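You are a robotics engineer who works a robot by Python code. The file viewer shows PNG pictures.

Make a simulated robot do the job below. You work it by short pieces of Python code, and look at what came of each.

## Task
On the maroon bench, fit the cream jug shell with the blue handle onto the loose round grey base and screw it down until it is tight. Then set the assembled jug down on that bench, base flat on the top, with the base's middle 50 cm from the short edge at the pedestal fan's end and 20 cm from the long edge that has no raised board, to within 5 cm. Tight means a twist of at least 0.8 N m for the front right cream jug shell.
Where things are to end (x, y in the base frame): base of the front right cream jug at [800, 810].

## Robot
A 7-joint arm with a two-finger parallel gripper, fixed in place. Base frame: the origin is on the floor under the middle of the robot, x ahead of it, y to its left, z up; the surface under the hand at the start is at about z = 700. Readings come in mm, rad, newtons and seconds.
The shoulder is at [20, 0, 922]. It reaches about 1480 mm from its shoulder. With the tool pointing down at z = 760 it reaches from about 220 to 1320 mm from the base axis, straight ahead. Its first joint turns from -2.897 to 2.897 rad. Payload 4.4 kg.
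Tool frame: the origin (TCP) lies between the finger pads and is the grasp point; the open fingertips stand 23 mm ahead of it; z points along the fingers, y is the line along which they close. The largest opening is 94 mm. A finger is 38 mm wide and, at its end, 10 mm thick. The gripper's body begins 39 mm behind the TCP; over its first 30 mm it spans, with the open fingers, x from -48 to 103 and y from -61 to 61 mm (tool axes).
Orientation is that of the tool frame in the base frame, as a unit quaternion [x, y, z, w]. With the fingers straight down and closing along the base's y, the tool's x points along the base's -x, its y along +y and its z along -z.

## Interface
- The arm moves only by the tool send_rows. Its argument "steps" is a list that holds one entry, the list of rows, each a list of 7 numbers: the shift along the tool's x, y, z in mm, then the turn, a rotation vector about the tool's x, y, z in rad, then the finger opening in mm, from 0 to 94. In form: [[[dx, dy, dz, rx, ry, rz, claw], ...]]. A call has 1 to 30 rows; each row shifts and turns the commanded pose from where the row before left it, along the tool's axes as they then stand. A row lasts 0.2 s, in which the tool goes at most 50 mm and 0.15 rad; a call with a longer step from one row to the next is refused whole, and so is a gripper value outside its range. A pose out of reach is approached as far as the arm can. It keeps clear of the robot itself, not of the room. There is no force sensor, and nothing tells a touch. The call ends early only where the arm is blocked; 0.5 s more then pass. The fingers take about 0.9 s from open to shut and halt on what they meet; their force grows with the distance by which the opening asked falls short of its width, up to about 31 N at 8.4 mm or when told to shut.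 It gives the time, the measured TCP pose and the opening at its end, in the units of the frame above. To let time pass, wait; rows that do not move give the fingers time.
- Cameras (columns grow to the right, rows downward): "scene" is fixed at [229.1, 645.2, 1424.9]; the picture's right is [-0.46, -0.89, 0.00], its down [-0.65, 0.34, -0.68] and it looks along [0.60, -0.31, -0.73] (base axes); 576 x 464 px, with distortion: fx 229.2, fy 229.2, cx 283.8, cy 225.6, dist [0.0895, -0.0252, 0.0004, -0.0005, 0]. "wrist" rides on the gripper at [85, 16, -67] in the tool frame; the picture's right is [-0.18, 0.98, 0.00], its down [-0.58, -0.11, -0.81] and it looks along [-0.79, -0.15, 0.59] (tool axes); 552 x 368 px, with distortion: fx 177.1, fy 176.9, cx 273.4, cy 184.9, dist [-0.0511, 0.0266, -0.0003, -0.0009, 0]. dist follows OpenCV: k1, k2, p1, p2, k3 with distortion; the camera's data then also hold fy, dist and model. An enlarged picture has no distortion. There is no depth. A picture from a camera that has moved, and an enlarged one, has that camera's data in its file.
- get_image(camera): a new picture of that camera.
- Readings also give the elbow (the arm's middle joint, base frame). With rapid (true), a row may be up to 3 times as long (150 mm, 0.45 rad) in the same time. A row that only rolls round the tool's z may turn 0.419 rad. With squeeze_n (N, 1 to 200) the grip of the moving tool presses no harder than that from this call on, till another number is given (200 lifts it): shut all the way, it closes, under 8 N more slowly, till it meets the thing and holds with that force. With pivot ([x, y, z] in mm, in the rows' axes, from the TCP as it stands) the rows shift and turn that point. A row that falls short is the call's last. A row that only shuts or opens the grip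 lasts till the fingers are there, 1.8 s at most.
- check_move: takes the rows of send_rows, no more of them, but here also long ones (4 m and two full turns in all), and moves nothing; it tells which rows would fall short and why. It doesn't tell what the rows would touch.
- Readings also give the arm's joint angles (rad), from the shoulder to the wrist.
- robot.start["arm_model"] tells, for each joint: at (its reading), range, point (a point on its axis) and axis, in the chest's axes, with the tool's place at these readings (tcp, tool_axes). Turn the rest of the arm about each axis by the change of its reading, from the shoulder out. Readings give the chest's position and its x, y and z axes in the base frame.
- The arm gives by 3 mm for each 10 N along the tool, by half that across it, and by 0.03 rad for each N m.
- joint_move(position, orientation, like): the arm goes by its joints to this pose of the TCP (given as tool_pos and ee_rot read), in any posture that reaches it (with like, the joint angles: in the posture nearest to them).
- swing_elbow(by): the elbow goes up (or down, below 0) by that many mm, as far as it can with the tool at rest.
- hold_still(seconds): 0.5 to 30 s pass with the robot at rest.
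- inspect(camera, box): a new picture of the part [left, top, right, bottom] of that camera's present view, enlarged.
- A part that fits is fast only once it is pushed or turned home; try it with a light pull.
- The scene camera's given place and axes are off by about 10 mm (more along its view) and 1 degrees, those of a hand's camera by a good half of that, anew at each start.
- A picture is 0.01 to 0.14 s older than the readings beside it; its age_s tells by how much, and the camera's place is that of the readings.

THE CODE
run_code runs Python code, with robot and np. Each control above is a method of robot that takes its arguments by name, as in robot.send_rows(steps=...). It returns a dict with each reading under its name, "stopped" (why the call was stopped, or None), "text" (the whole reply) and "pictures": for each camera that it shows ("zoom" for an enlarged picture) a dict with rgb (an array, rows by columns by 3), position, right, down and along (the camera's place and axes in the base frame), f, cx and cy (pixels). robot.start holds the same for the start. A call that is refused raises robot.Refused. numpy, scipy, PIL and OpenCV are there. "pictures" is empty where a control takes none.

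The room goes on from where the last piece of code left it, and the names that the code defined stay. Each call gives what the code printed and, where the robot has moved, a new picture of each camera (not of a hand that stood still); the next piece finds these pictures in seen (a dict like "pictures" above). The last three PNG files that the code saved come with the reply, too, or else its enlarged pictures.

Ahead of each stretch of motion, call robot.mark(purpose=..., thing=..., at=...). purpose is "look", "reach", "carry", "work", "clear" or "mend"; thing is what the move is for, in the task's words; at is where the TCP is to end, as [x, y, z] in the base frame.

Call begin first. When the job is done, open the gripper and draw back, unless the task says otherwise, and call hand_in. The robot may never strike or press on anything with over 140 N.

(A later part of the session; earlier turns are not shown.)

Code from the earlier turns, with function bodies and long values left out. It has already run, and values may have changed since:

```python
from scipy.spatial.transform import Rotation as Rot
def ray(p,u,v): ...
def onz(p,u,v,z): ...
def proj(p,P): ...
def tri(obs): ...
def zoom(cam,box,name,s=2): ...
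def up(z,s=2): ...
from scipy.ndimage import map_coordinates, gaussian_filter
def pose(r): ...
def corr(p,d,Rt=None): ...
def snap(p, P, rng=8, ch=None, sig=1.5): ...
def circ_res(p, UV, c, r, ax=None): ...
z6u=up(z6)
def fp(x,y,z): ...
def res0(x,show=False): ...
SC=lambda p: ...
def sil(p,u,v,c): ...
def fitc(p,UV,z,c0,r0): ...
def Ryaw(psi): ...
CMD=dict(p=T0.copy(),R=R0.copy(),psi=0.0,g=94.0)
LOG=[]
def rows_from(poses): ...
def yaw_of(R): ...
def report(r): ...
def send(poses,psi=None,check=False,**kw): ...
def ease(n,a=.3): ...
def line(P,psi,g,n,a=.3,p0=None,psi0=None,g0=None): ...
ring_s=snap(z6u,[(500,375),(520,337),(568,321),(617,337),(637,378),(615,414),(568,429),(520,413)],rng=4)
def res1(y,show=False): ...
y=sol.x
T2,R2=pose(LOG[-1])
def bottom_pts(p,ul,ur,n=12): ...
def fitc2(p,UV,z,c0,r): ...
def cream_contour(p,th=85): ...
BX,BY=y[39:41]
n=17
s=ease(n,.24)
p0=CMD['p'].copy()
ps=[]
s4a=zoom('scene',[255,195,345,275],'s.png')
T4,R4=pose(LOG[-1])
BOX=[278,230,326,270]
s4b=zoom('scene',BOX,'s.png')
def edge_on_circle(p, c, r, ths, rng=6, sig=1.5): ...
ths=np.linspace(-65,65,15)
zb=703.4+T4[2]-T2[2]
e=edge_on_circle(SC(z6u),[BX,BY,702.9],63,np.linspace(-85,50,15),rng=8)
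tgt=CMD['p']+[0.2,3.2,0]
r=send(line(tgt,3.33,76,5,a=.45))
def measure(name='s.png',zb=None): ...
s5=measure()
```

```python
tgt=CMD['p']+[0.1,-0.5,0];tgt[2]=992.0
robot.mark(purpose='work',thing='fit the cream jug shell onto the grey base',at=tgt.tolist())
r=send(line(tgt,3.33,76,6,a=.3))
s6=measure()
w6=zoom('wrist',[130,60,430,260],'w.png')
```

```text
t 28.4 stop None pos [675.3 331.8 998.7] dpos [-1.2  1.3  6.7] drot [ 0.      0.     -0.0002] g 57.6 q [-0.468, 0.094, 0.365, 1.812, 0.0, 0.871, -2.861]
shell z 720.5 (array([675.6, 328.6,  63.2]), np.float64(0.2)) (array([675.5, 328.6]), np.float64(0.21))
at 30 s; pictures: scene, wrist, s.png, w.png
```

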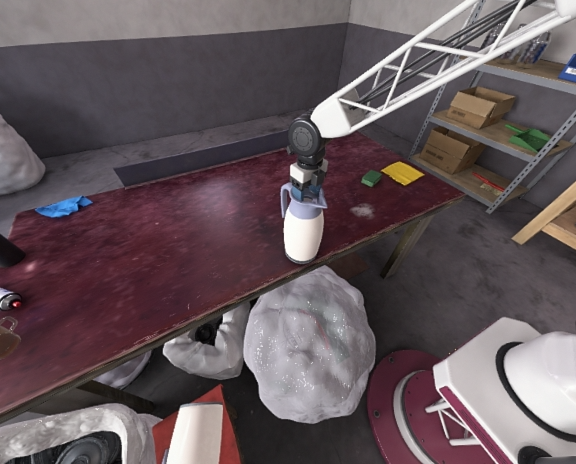

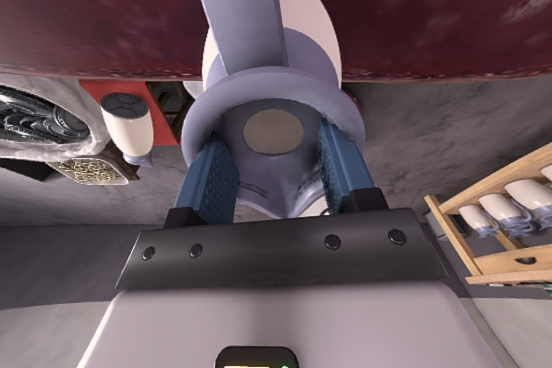

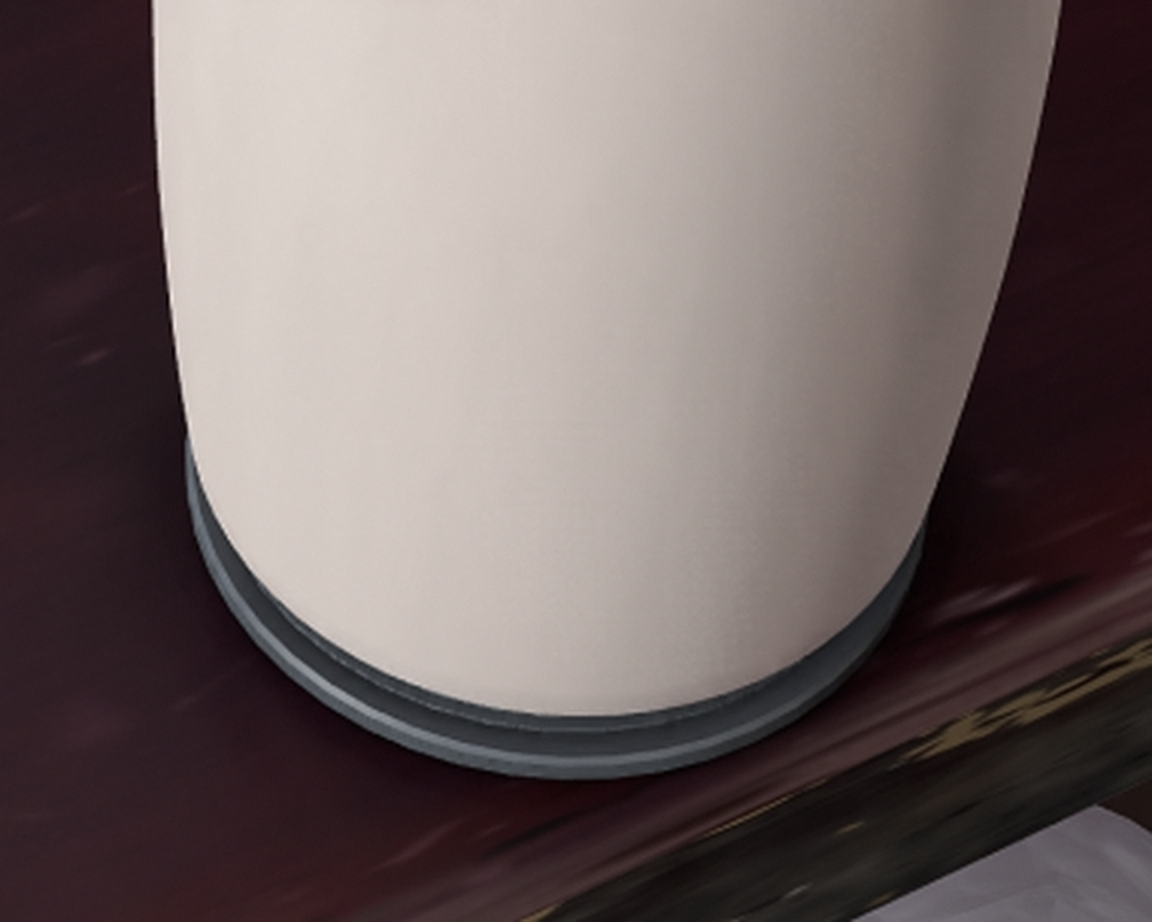

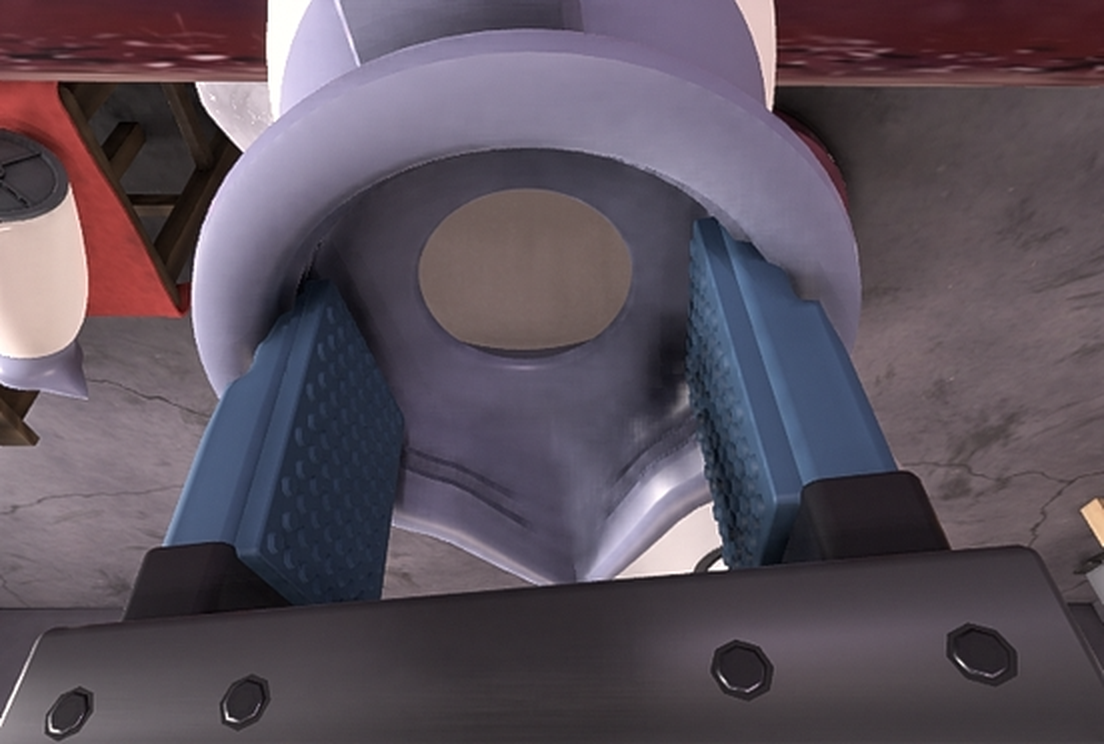

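```python
def turn(dpsi,z,n,a=.2,g=76,xy=None):
    tgt=CMD['p'].copy();tgt[2]=z
    if xy is not None: tgt[:2]=xy
    psi=CMD['psi']+dpsi
    ps=line(tgt,psi,g,n,a=a,g0=g)
    return send(ps,psi=psi)
robot.mark(purpose='work',thing='screw the cream jug shell down on the grey base',at=[676,330,993])
r=turn(-1.9,992.0,16,a=.15,xy=CMD['p'][:2]+[0,-1.0])
s7=measure()
w7=zoom('wrist',[130,60,430,260],'w.png')
```

```text
t 33.3 stop None pos [675.1 330.2 997.9] dpos [-1.4  0.7  5.9] drot [0.003  0.0026 0.0063] g 57.7 q [-0.466, 0.089, 0.377, 1.803, 0.003, 0.873, -0.972]
shell z 719.7 (array([677.6, 329.2,  63.2]), np.float64(0.24)) (array([677.5, 329.2]), np.float64(0.24))
at 35 s; pictures: scene, wrist, s.png, w.png
```

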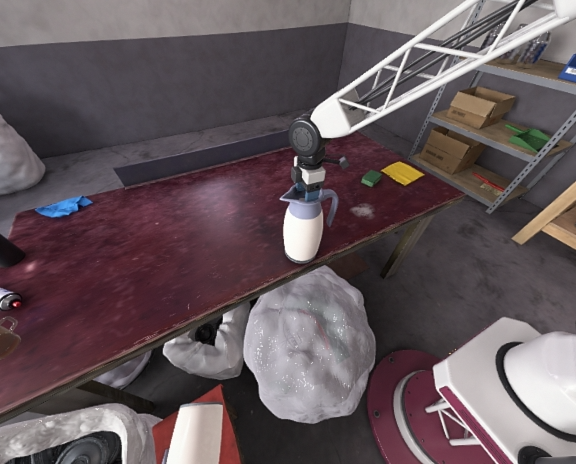

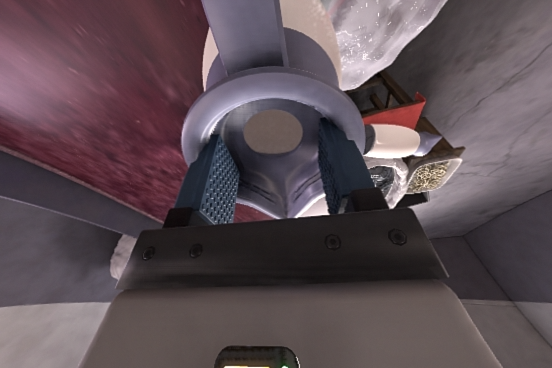

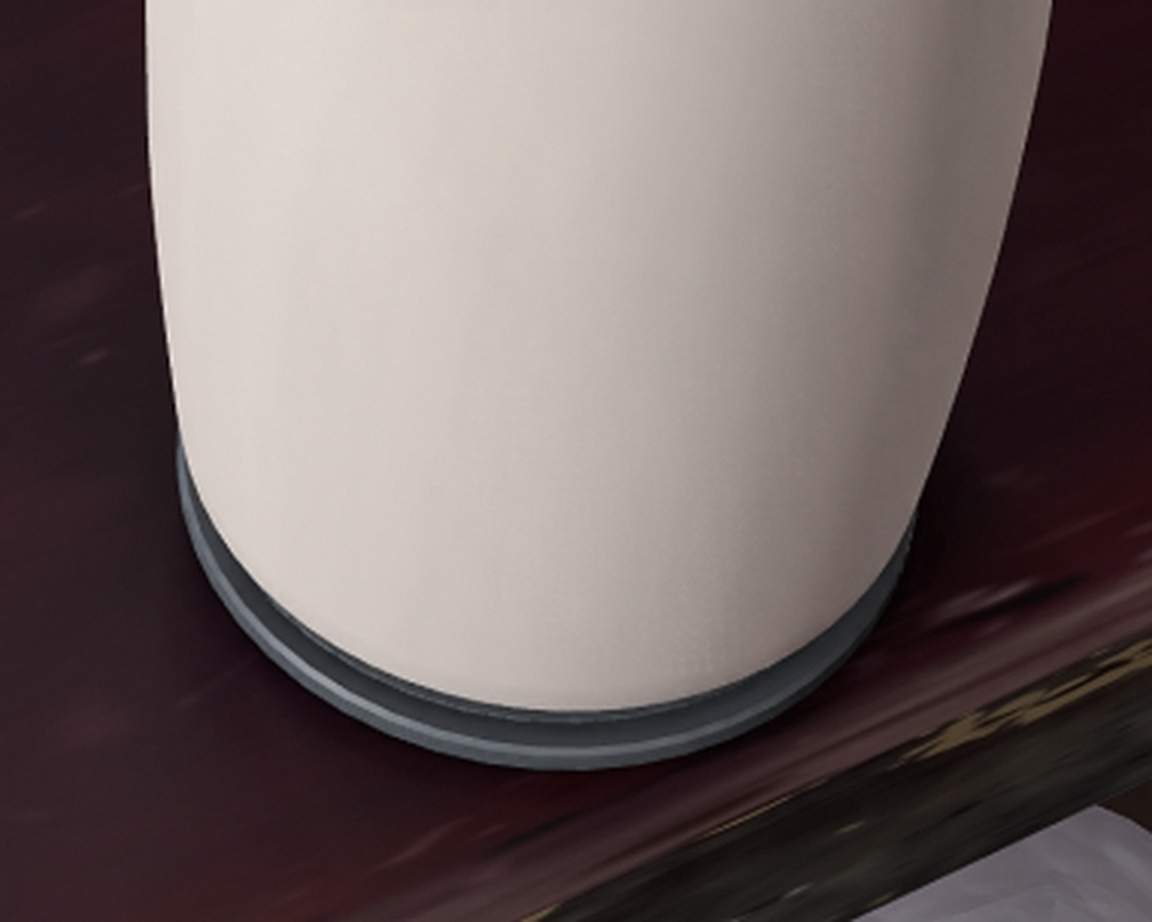

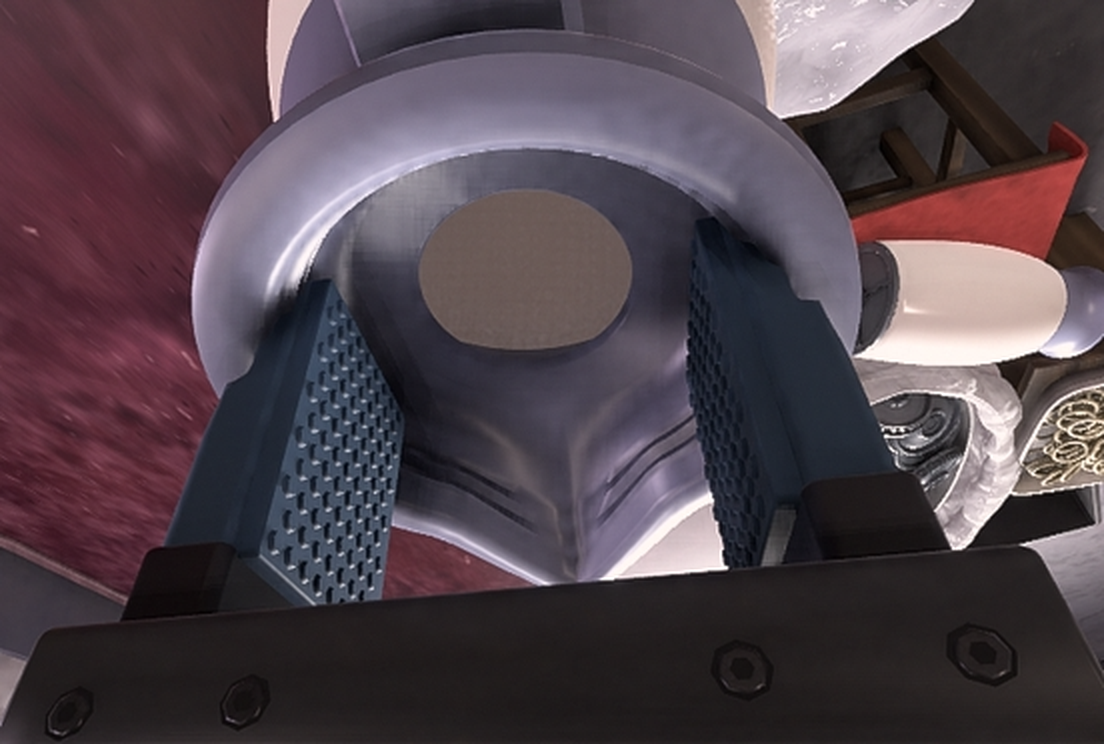

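```python
def gap(p,show=True):
    # pixel gap between shell edge and flange's lower edge at the nearest part
    g=gaussian_filter(p['rgb'].astype(float),(1.2,6,0))
    C=cream_contour(p,110);v=C[:,1].max();u=int(C[C[:,1]>=v-1][:,0].mean())
    col=g[:,u,1];d=np.gradient(col);v=int(v)
    i=v-8+np.argmin(d[v-8:v+8]);w=-d[i-2:i+3];v1=(w@np.arange(i-2,i+3))/w.sum()
    gb=g[:,u,1]+g[:,u,2]-g[:,u,0]; lo=np.where(gb[i:i+100]>45)[0].max()+i
    d2=np.gradient(gb);j=lo-6+np.argmin(d2[lo-6:lo+8]);w=-d2[j-2:j+3];v2=(w@np.arange(j-2,j+3))/w.sum()
    if show: print('u',u,'shell',v1.round(1),'flange',v2.round(1),'gap px',(v2-v1).round(1))
    return v2-v1
for p in (s5,s6,s7): gap(p)
def roll(dpsi,n,g=76,a=.2):
    psi=CMD['psi']+dpsi
    ps=line(CMD['p'],psi,g,n,a=a,g0=g)
    return send(ps,psi=psi)
r=roll(-3.8,16);print(r['text'])
s8=measure();gap(s8)
```

```text
u 577 shell 716.1 flange 779.1 gap px 63.0
u 578 shell 715.2 flange 778.9 gap px 63.7
u 569 shell 710.1 flange 769.9 gap px 59.7
t 40.4 stop None pos [676.6 331.1 996.8] dpos [0.1 1.6 4.8] drot [-0.0011 -0.0026  0.0035] g 57.6 q [-0.466, 0.099, 0.36, 1.817, -0.003, 0.862, 2.834]
t: 40.4
tool_pos: [676.6, 331.1, 996.8]
ee_rot: [0.926, 0.378, 0.001, 0.001]
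gripper_width: 57.6
joint angles: [-0.466, 0.099, 0.36, 1.817, -0.003, 0.862, 2.834]
elbow: [224.4, 102.2, 1541.5]
joints allow a turn about the tool's z of: [0.175, -5.76]
chest position: [0.5, -0.3, 923.4]
chest axes: [[1.0, 0.0, 0.0001], [0.0, 1.0, 0.0], [-0.0001, 0.0, 1.0]]
shell z 718.6 (array([675.9, 327.1,  63. ]), np.float64(0.32)) (array([676.1, 326.9]), np.float64(0.46))
u 584 shell 715.9 flange 765.9 gap px 50.0
at 41 s; pictures: scene, wrist, s.png
```

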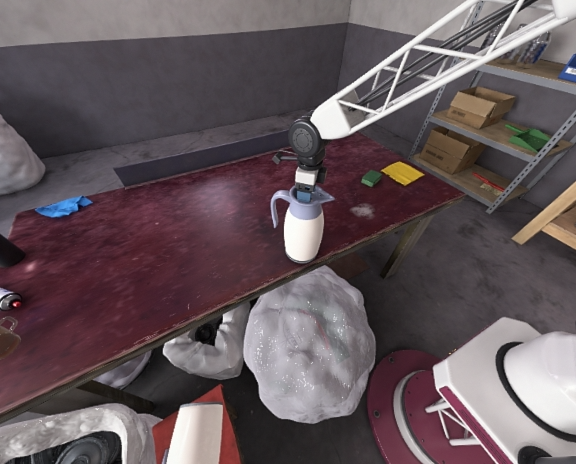

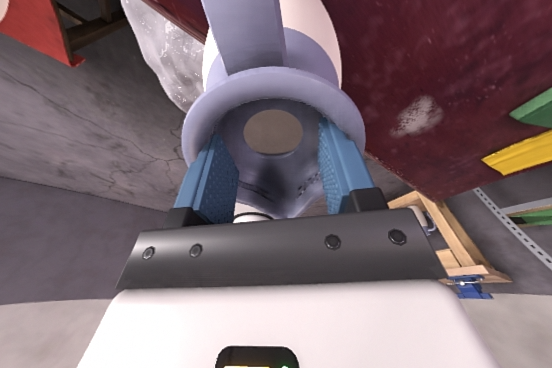

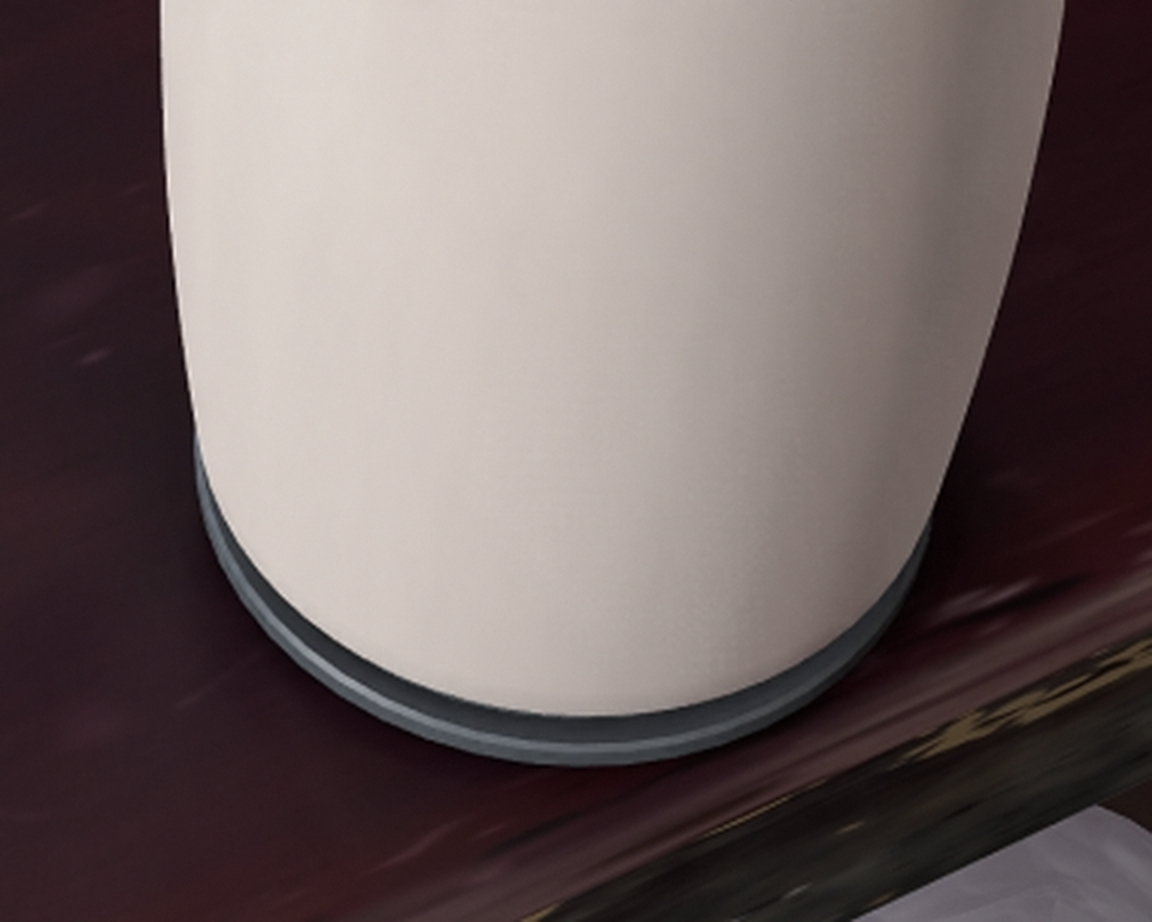

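```python
def rewind(dpsi,z,xy=None,n=None,g=36):
    P=CMD['p'].copy();P[2]=z
    if xy is not None:P[:2]=xy
    n=n or int(np.ceil(abs(dpsi)/.41/.85))
    psi=CMD['psi']+dpsi
    ps=[(P,CMD['R'],CMD['g']),(P,CMD['R'],g)]+line(P,psi,g,n,a=.15,p0=P,g0=g)
    return send(ps,psi=psi)
robot.mark(purpose='work',thing='screw the cream jug shell down: wind the wrist back for the next stroke',at=[676.3,328.3,997.5])
r=rewind(5.7,997.8,xy=[676.3,328.0])
s9=measure(zb=718.0);gap(s9)
w9=zoom('wrist',[130,60,430,260],'w.png')
```

```text
t 45.6 stop None pos [675.3 329.5 997.3] dpos [-1.   1.5 -0.5] drot [-0.0022  0.0018  0.004 ] g 35.7 q [-0.464, 0.103, 0.353, 1.82, 0.0, 0.871, -2.869]
shell z 718.0 (array([675.2, 325.3,  63. ]), np.float64(0.46)) (array([675.4, 325.1]), np.float64(0.56))
u 595 shell 717.1 flange 766.9 gap px 49.8
at 46 s; pictures: scene, wrist, s.png, w.png
```

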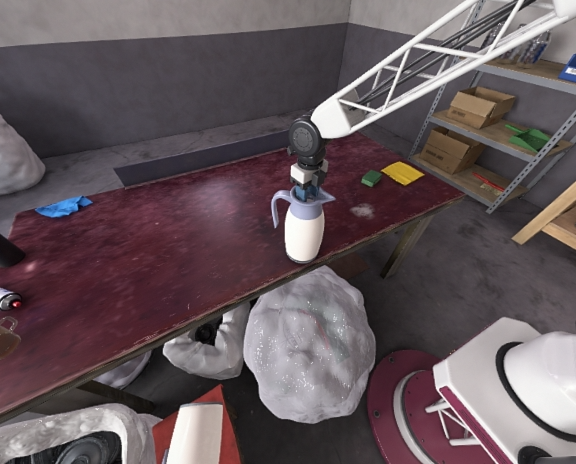

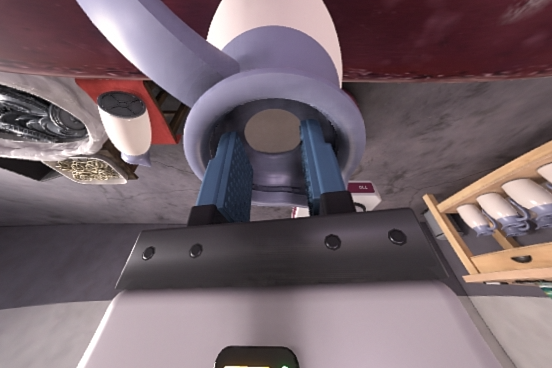

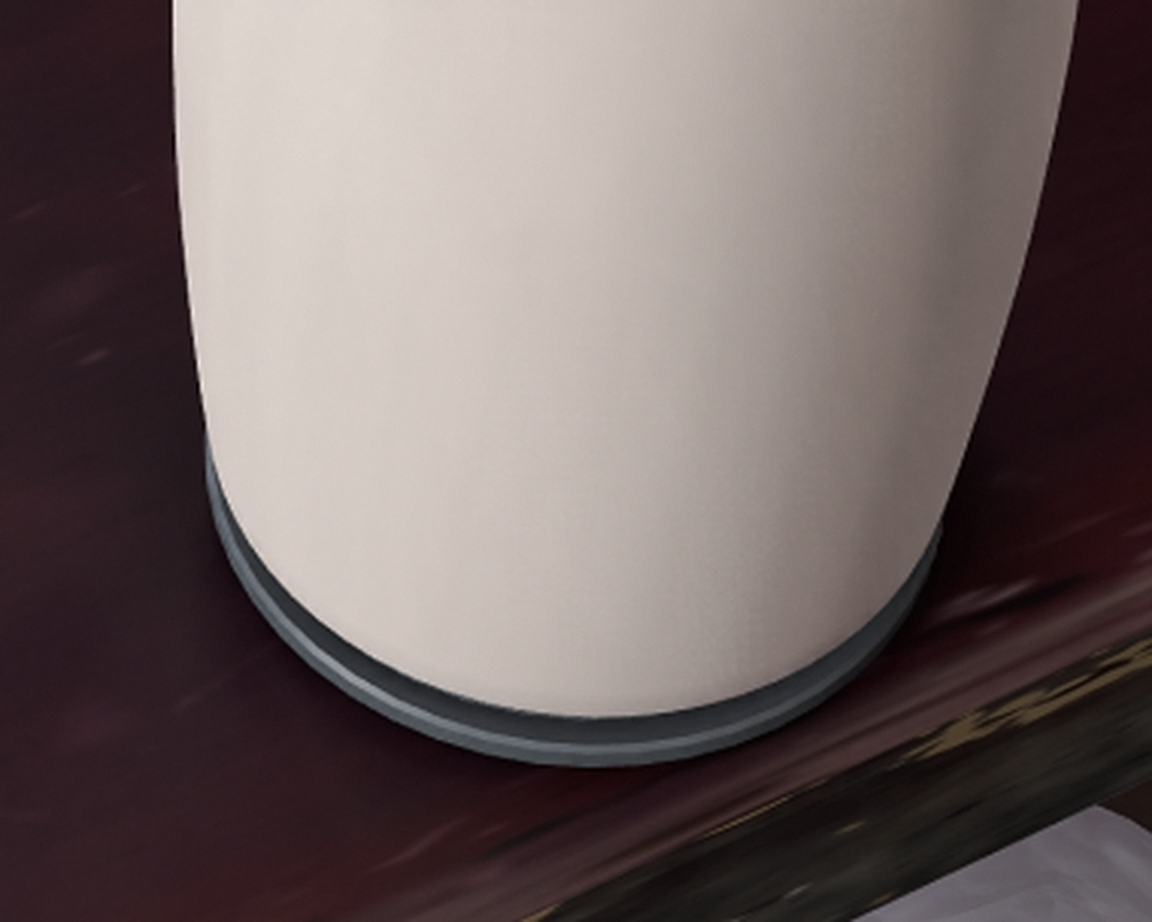

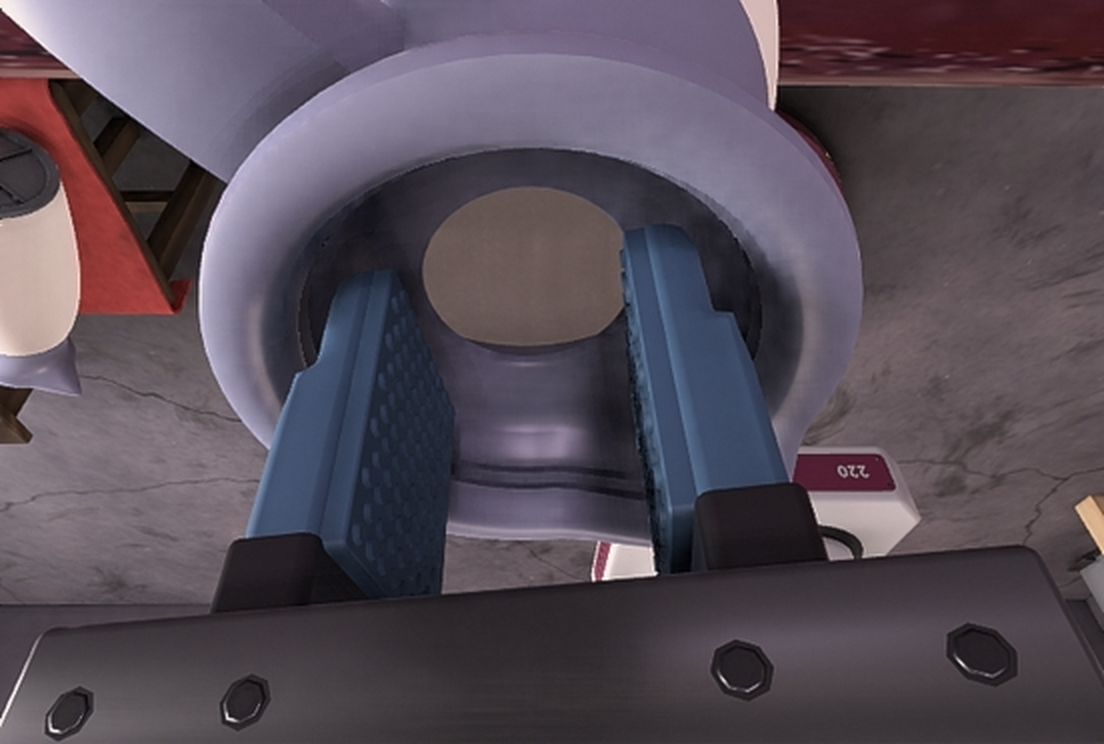

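```python
robot.mark(purpose='work',thing='screw the cream jug shell down on the grey base',at=[676.3,327.5,994])
P=np.array([676.3,327.5,996.8]);R=CMD['R']
r=send([(P,R,36),(P,R,76)])
w10=zoom('wrist',[130,60,430,260],'w2.png')
if 54<r['gripper_width']<62:
    P=P.copy();P[2]=989.5;psi=CMD['psi']-5.7
    ps=[(P,R,76)]+line(P,psi,76,22,a=.15,p0=P,g0=76)
    r=send(ps,psi=psi)
    s10=measure(zb=715.0);gap(s10)
    w10b=zoom('wrist',[130,60,430,260],'w.png')
```

```text
t 50.9 stop None pos [674.6 328.7 995.7] dpos [-1.7  1.2 -1.1] drot [-0.0022  0.0018  0.002 ] g 58.1 q [-0.464, 0.103, 0.353, 1.82, -0.002, 0.869, -2.869]
t 56.6 stop None pos [676.9 328.5 993. ] dpos [0.6 1.  3.5] drot [-0.0026  0.0011  0.0017] g 58.2 q [-0.464, 0.11, 0.347, 1.826, -0.003, 0.86, 2.836]
shell z 715.0 (array([675.6, 325. ,  63. ]), np.float64(0.35)) (array([675.8, 324.9]), np.float64(0.44))
u 595 shell 724.9 flange 763.0 gap px 38.1
at 58 s; pictures: scene, wrist, w2.png, s.png, w.png
```

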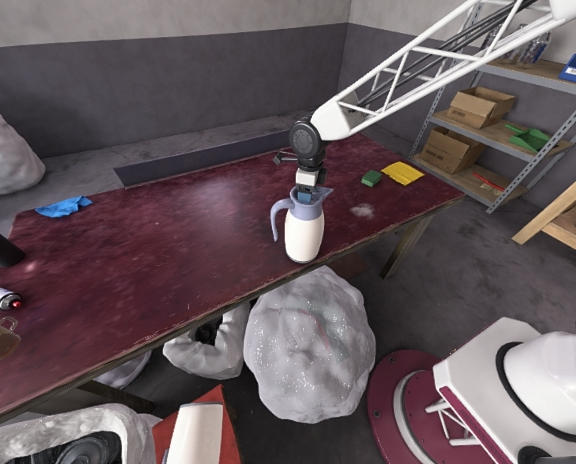

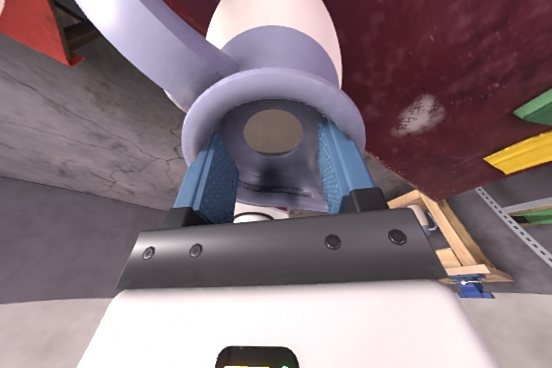

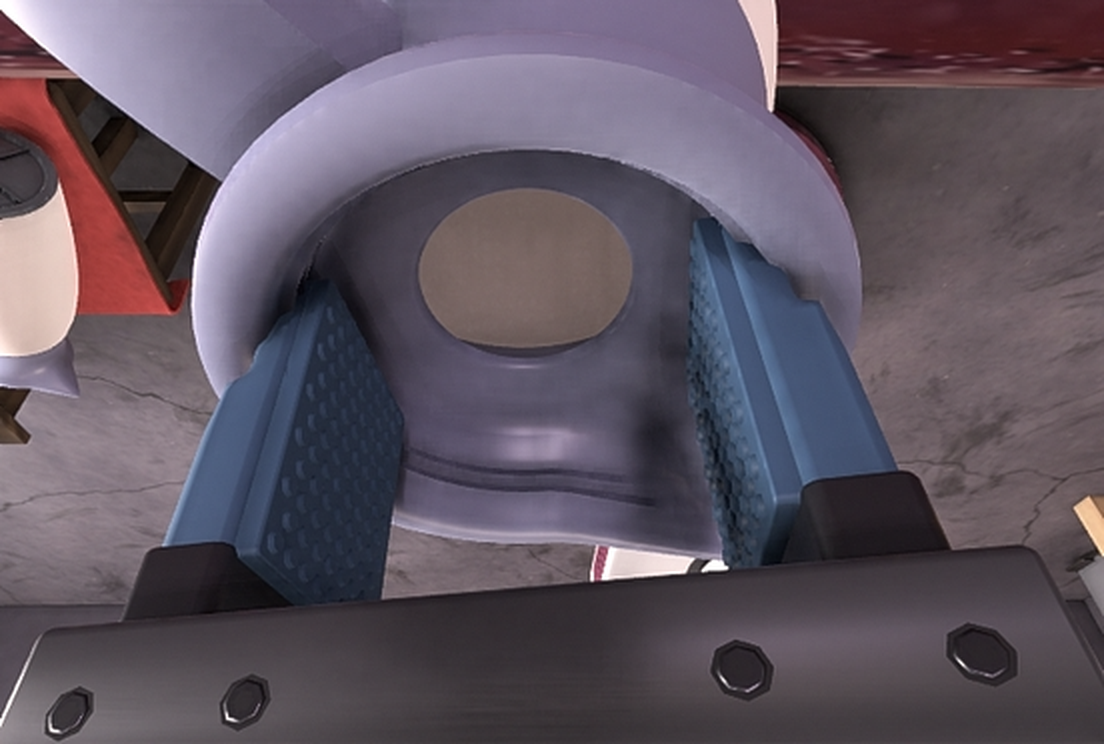

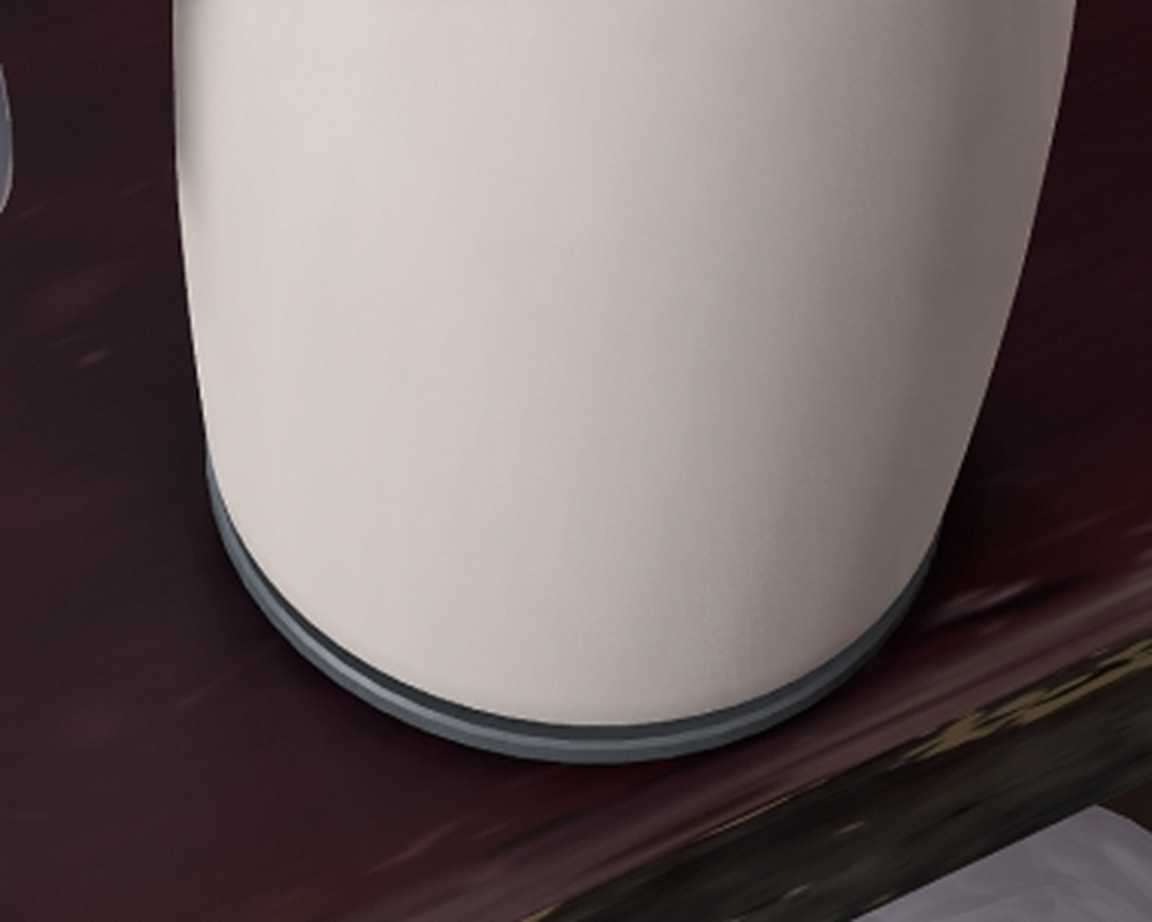

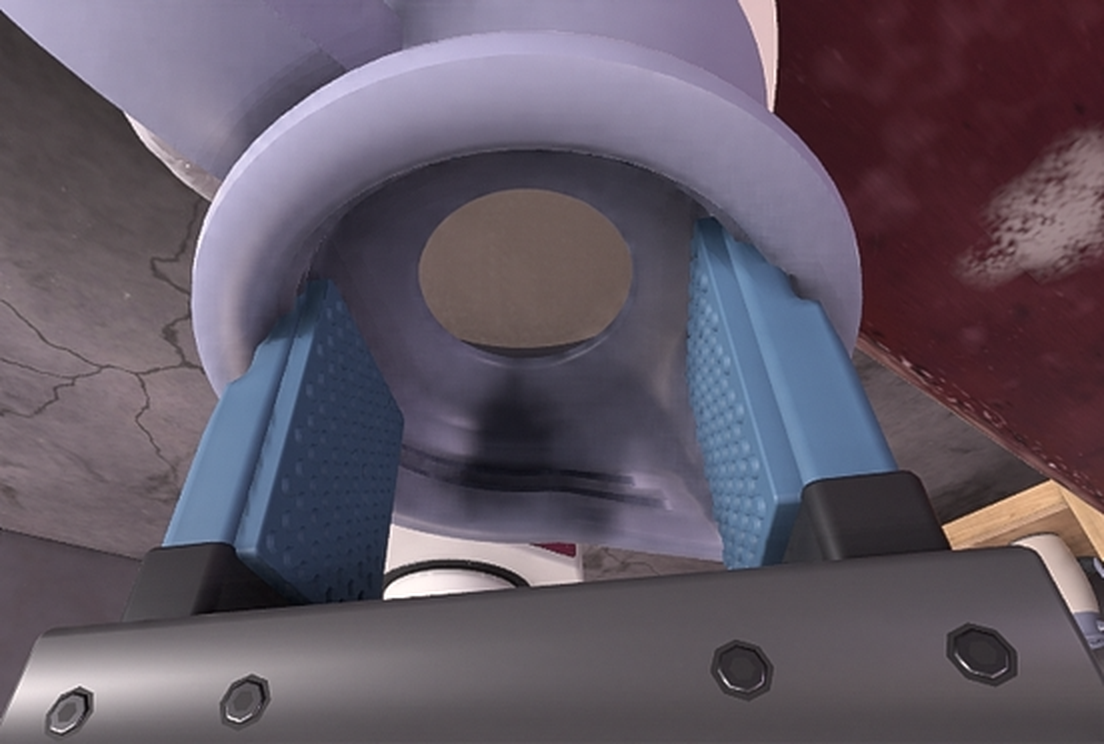

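```python
ref=zoom('scene',[170,390,235,440],'s.png')
near=zoom('scene',[290,252,314,270],'s2.png')
```

```text
at 61 s; pictures: s.png, s2.png
```

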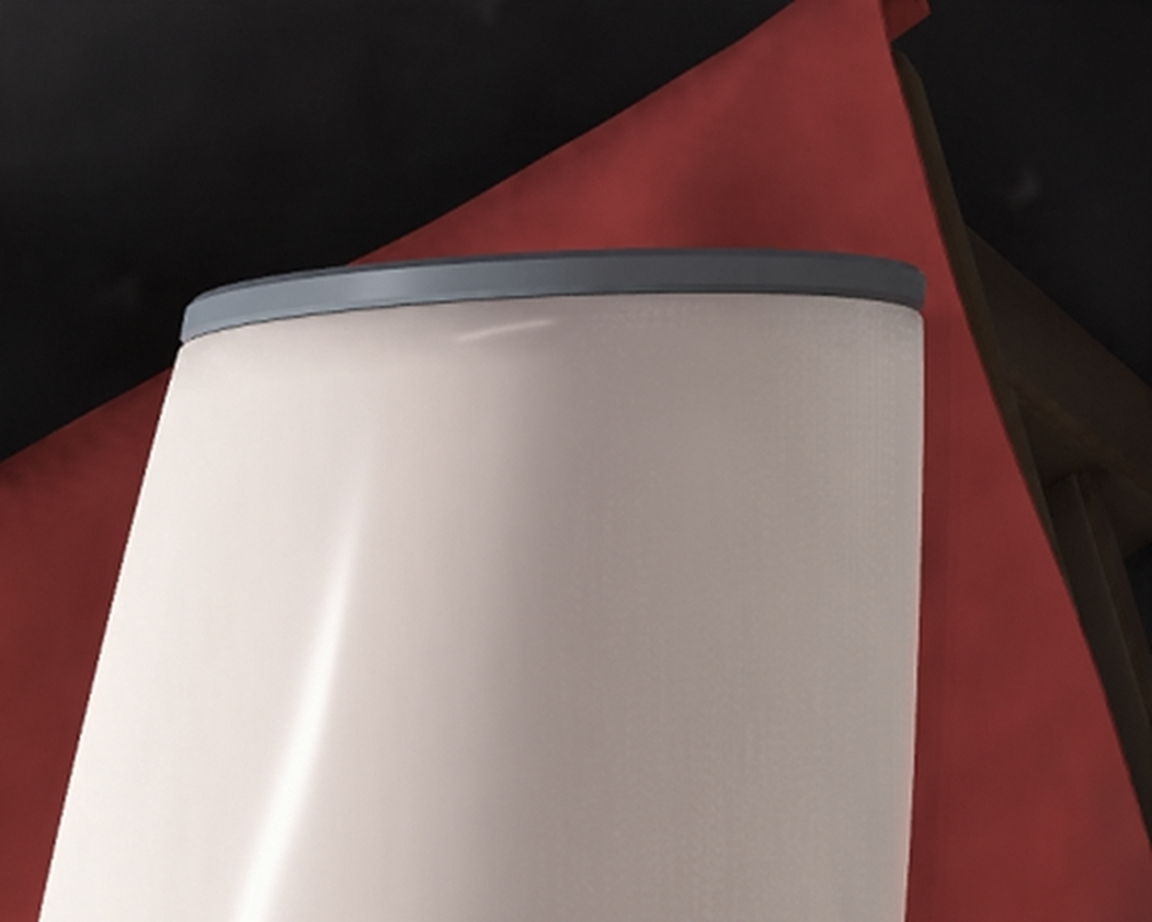

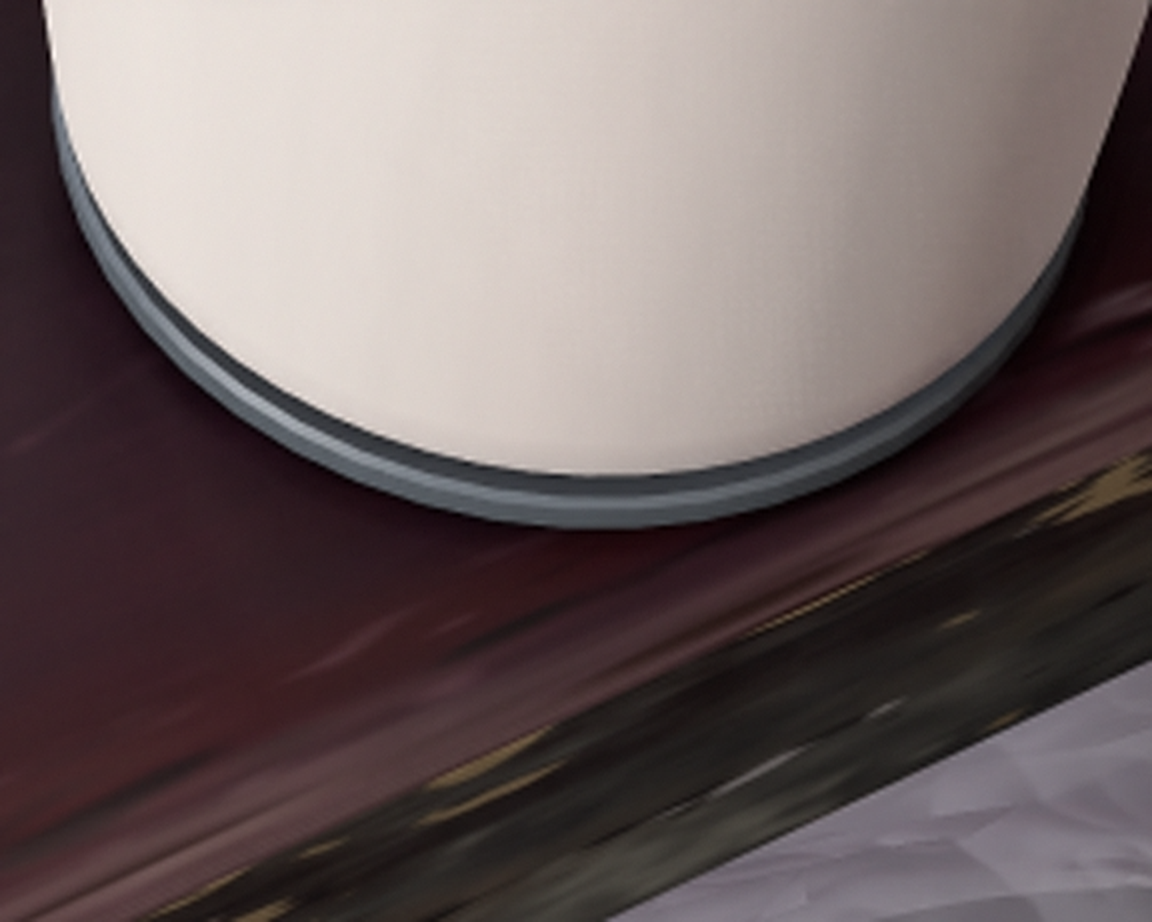

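```python
robot.mark(purpose='work',thing='screw the cream jug shell down on the grey base',at=[676.3,327.0,990.5])
P=np.array([676.3,327.0,994.2]);R=CMD['R'];psi=CMD['psi']+5.7
ps=[(P,R,76),(P,R,36)]+line(P,psi,36,17,a=.15,p0=P,g0=36)+[(P,Ryaw(psi),76)]
r=send(ps,psi=psi)
w11=zoom('wrist',[130,60,430,260],'w2.png')
if r['stopped'] is None and 55<r['gripper_width']<61:
    P=P.copy();P[2]=985.5;R=CMD['R'];psi=CMD['psi']-5.7
    ps=[(P,R,76)]+line(P,psi,76,22,a=.15,p0=P,g0=76)
    r=send(ps,psi=psi)
    s11=measure(zb=712.3);gap(s11)
    w11b=zoom('wrist',[130,60,430,260],'w.png')
```

```text
t 70.8 stop None pos [675.  327.6 993.3] dpos [-1.3  0.6 -0.9] drot [-0.0042  0.0016  0.004 ] g 58.1 q [-0.464, 0.108, 0.346, 1.831, -0.003, 0.859, -2.866]
t 76.7 stop None pos [675.  327.2 988.5] dpos [-1.3  0.2  3. ] drot [ 0.0015 -0.0037  0.0017] g 58.0 q [-0.464, 0.113, 0.339, 1.838, -0.002, 0.846, 2.833]
shell z 712.3 (array([675.3, 326.5,  63.5]), np.float64(6.64)) (array([675. , 326.8]), np.float64(6.65))
u 577 shell 739.3 flange 764.1 gap px 24.7
at 78 s; pictures: scene, wrist, w2.png, s.png, w.png
```

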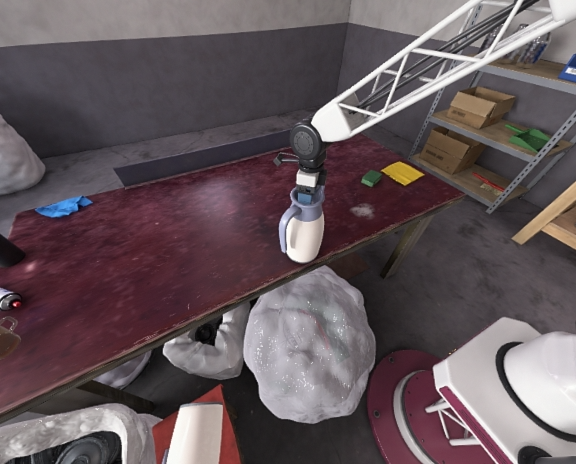

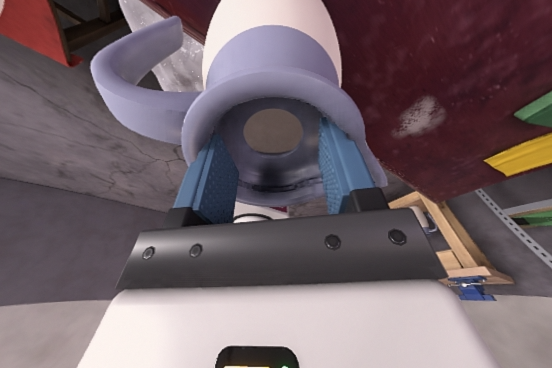

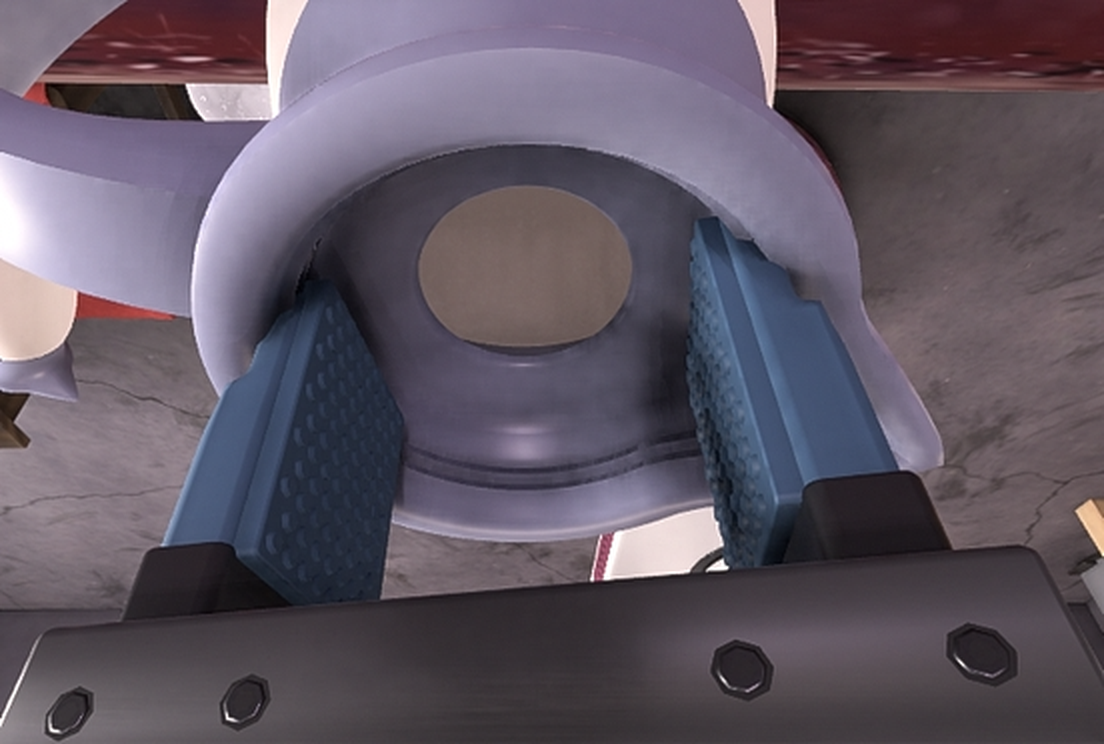

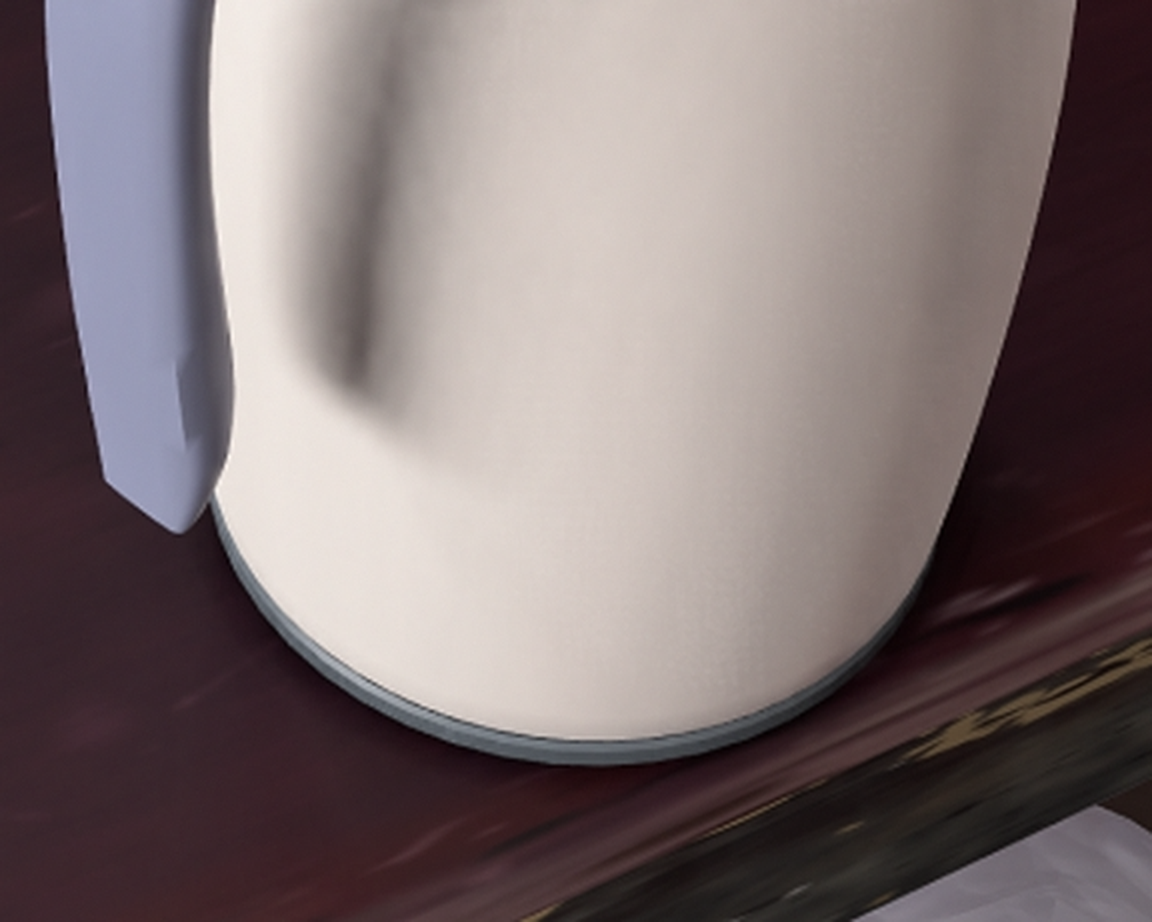

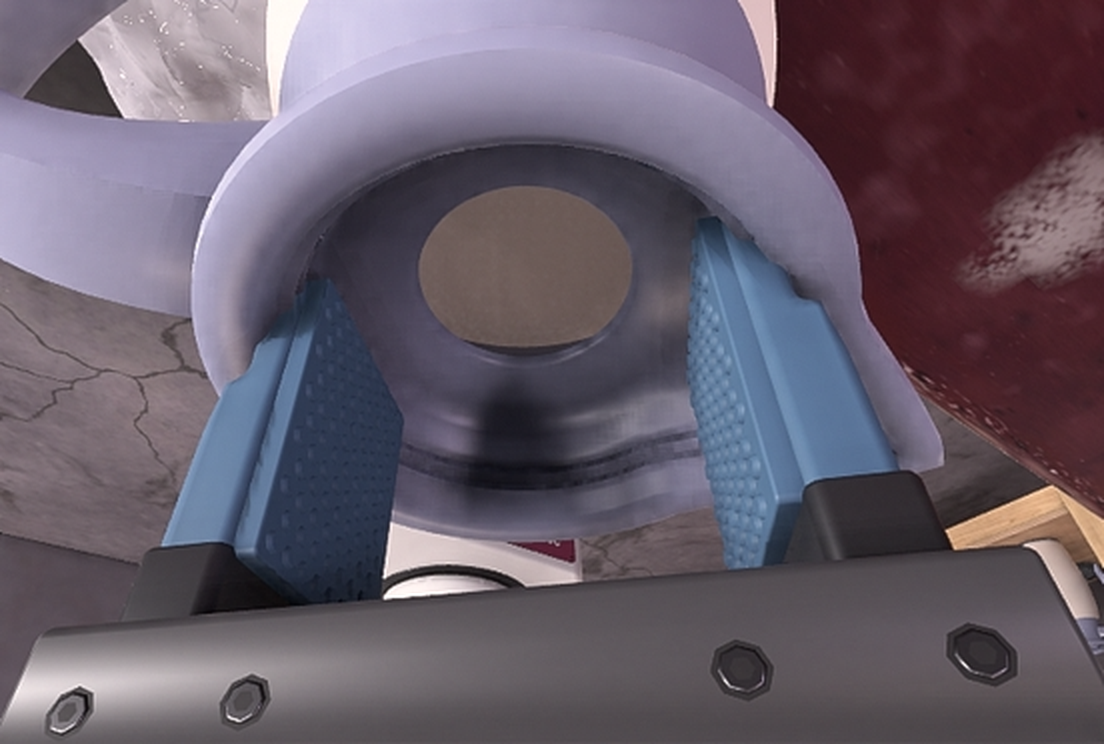

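```python
robot.mark(purpose='work',thing='screw the cream jug shell tight on the grey base',at=[676.0,326.8,988])
P=np.array([676.0,326.8,989.8]);R=CMD['R'];psi=CMD['psi']+4.308
ps=[(P,R,76),(P,R,36)]+line(P,psi,36,13,a=.15,p0=P,g0=36)+[(P,Ryaw(psi),76)]
r=send(ps,psi=psi)
w12=zoom('wrist',[130,60,430,260],'w2.png')
def lag(r): return Rot.from_matrix(pose(r)[1]@CMD['R'].T).as_rotvec()[2]
if r['stopped'] is None and 55<r['gripper_width']<61:
    P=P.copy();P[2]=979.5;R=CMD['R'];psi=CMD['psi']-1.2
    Pm=P.copy();Pm[2]=984.5
    ps=[(Pm,R,76),(P,R,76)]+line(P,psi,76,9,a=.2,p0=P,g0=76)
    r=send(ps,psi=psi);print('twist Nm',lag(r)/.03)
    s12=measure(zb=711.7);gap(s12)
    w12b=zoom('wrist',[130,60,430,260],'w.png')
```

```text
t 87.2 stop None pos [674.  326.9 989. ] dpos [-2.   0.1 -0.8] drot [ 0.0011  0.0016 -0.0002] g 56.3 q [-0.463, 0.098, 0.37, 1.819, 0.002, 0.853, -1.475]
t 90.5 stop None pos [677.  325.5 987.6] dpos [ 1.  -1.3  8.1] drot [ 0.0039 -0.0156  0.0074] g 56.5 q [-0.463, 0.093, 0.38, 1.815, -0.003, 0.84, -0.279]
twist Nm 0.2469409611054508
shell z 711.7 (array([671.3, 325.9,  61.6]), np.float64(6.49)) (array([672.9, 324.7]), np.float64(6.87))
u 615 shell 736.1 flange 758.0 gap px 21.9
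at 92 s; pictures: scene, wrist, w2.png, s.png, w.png
```

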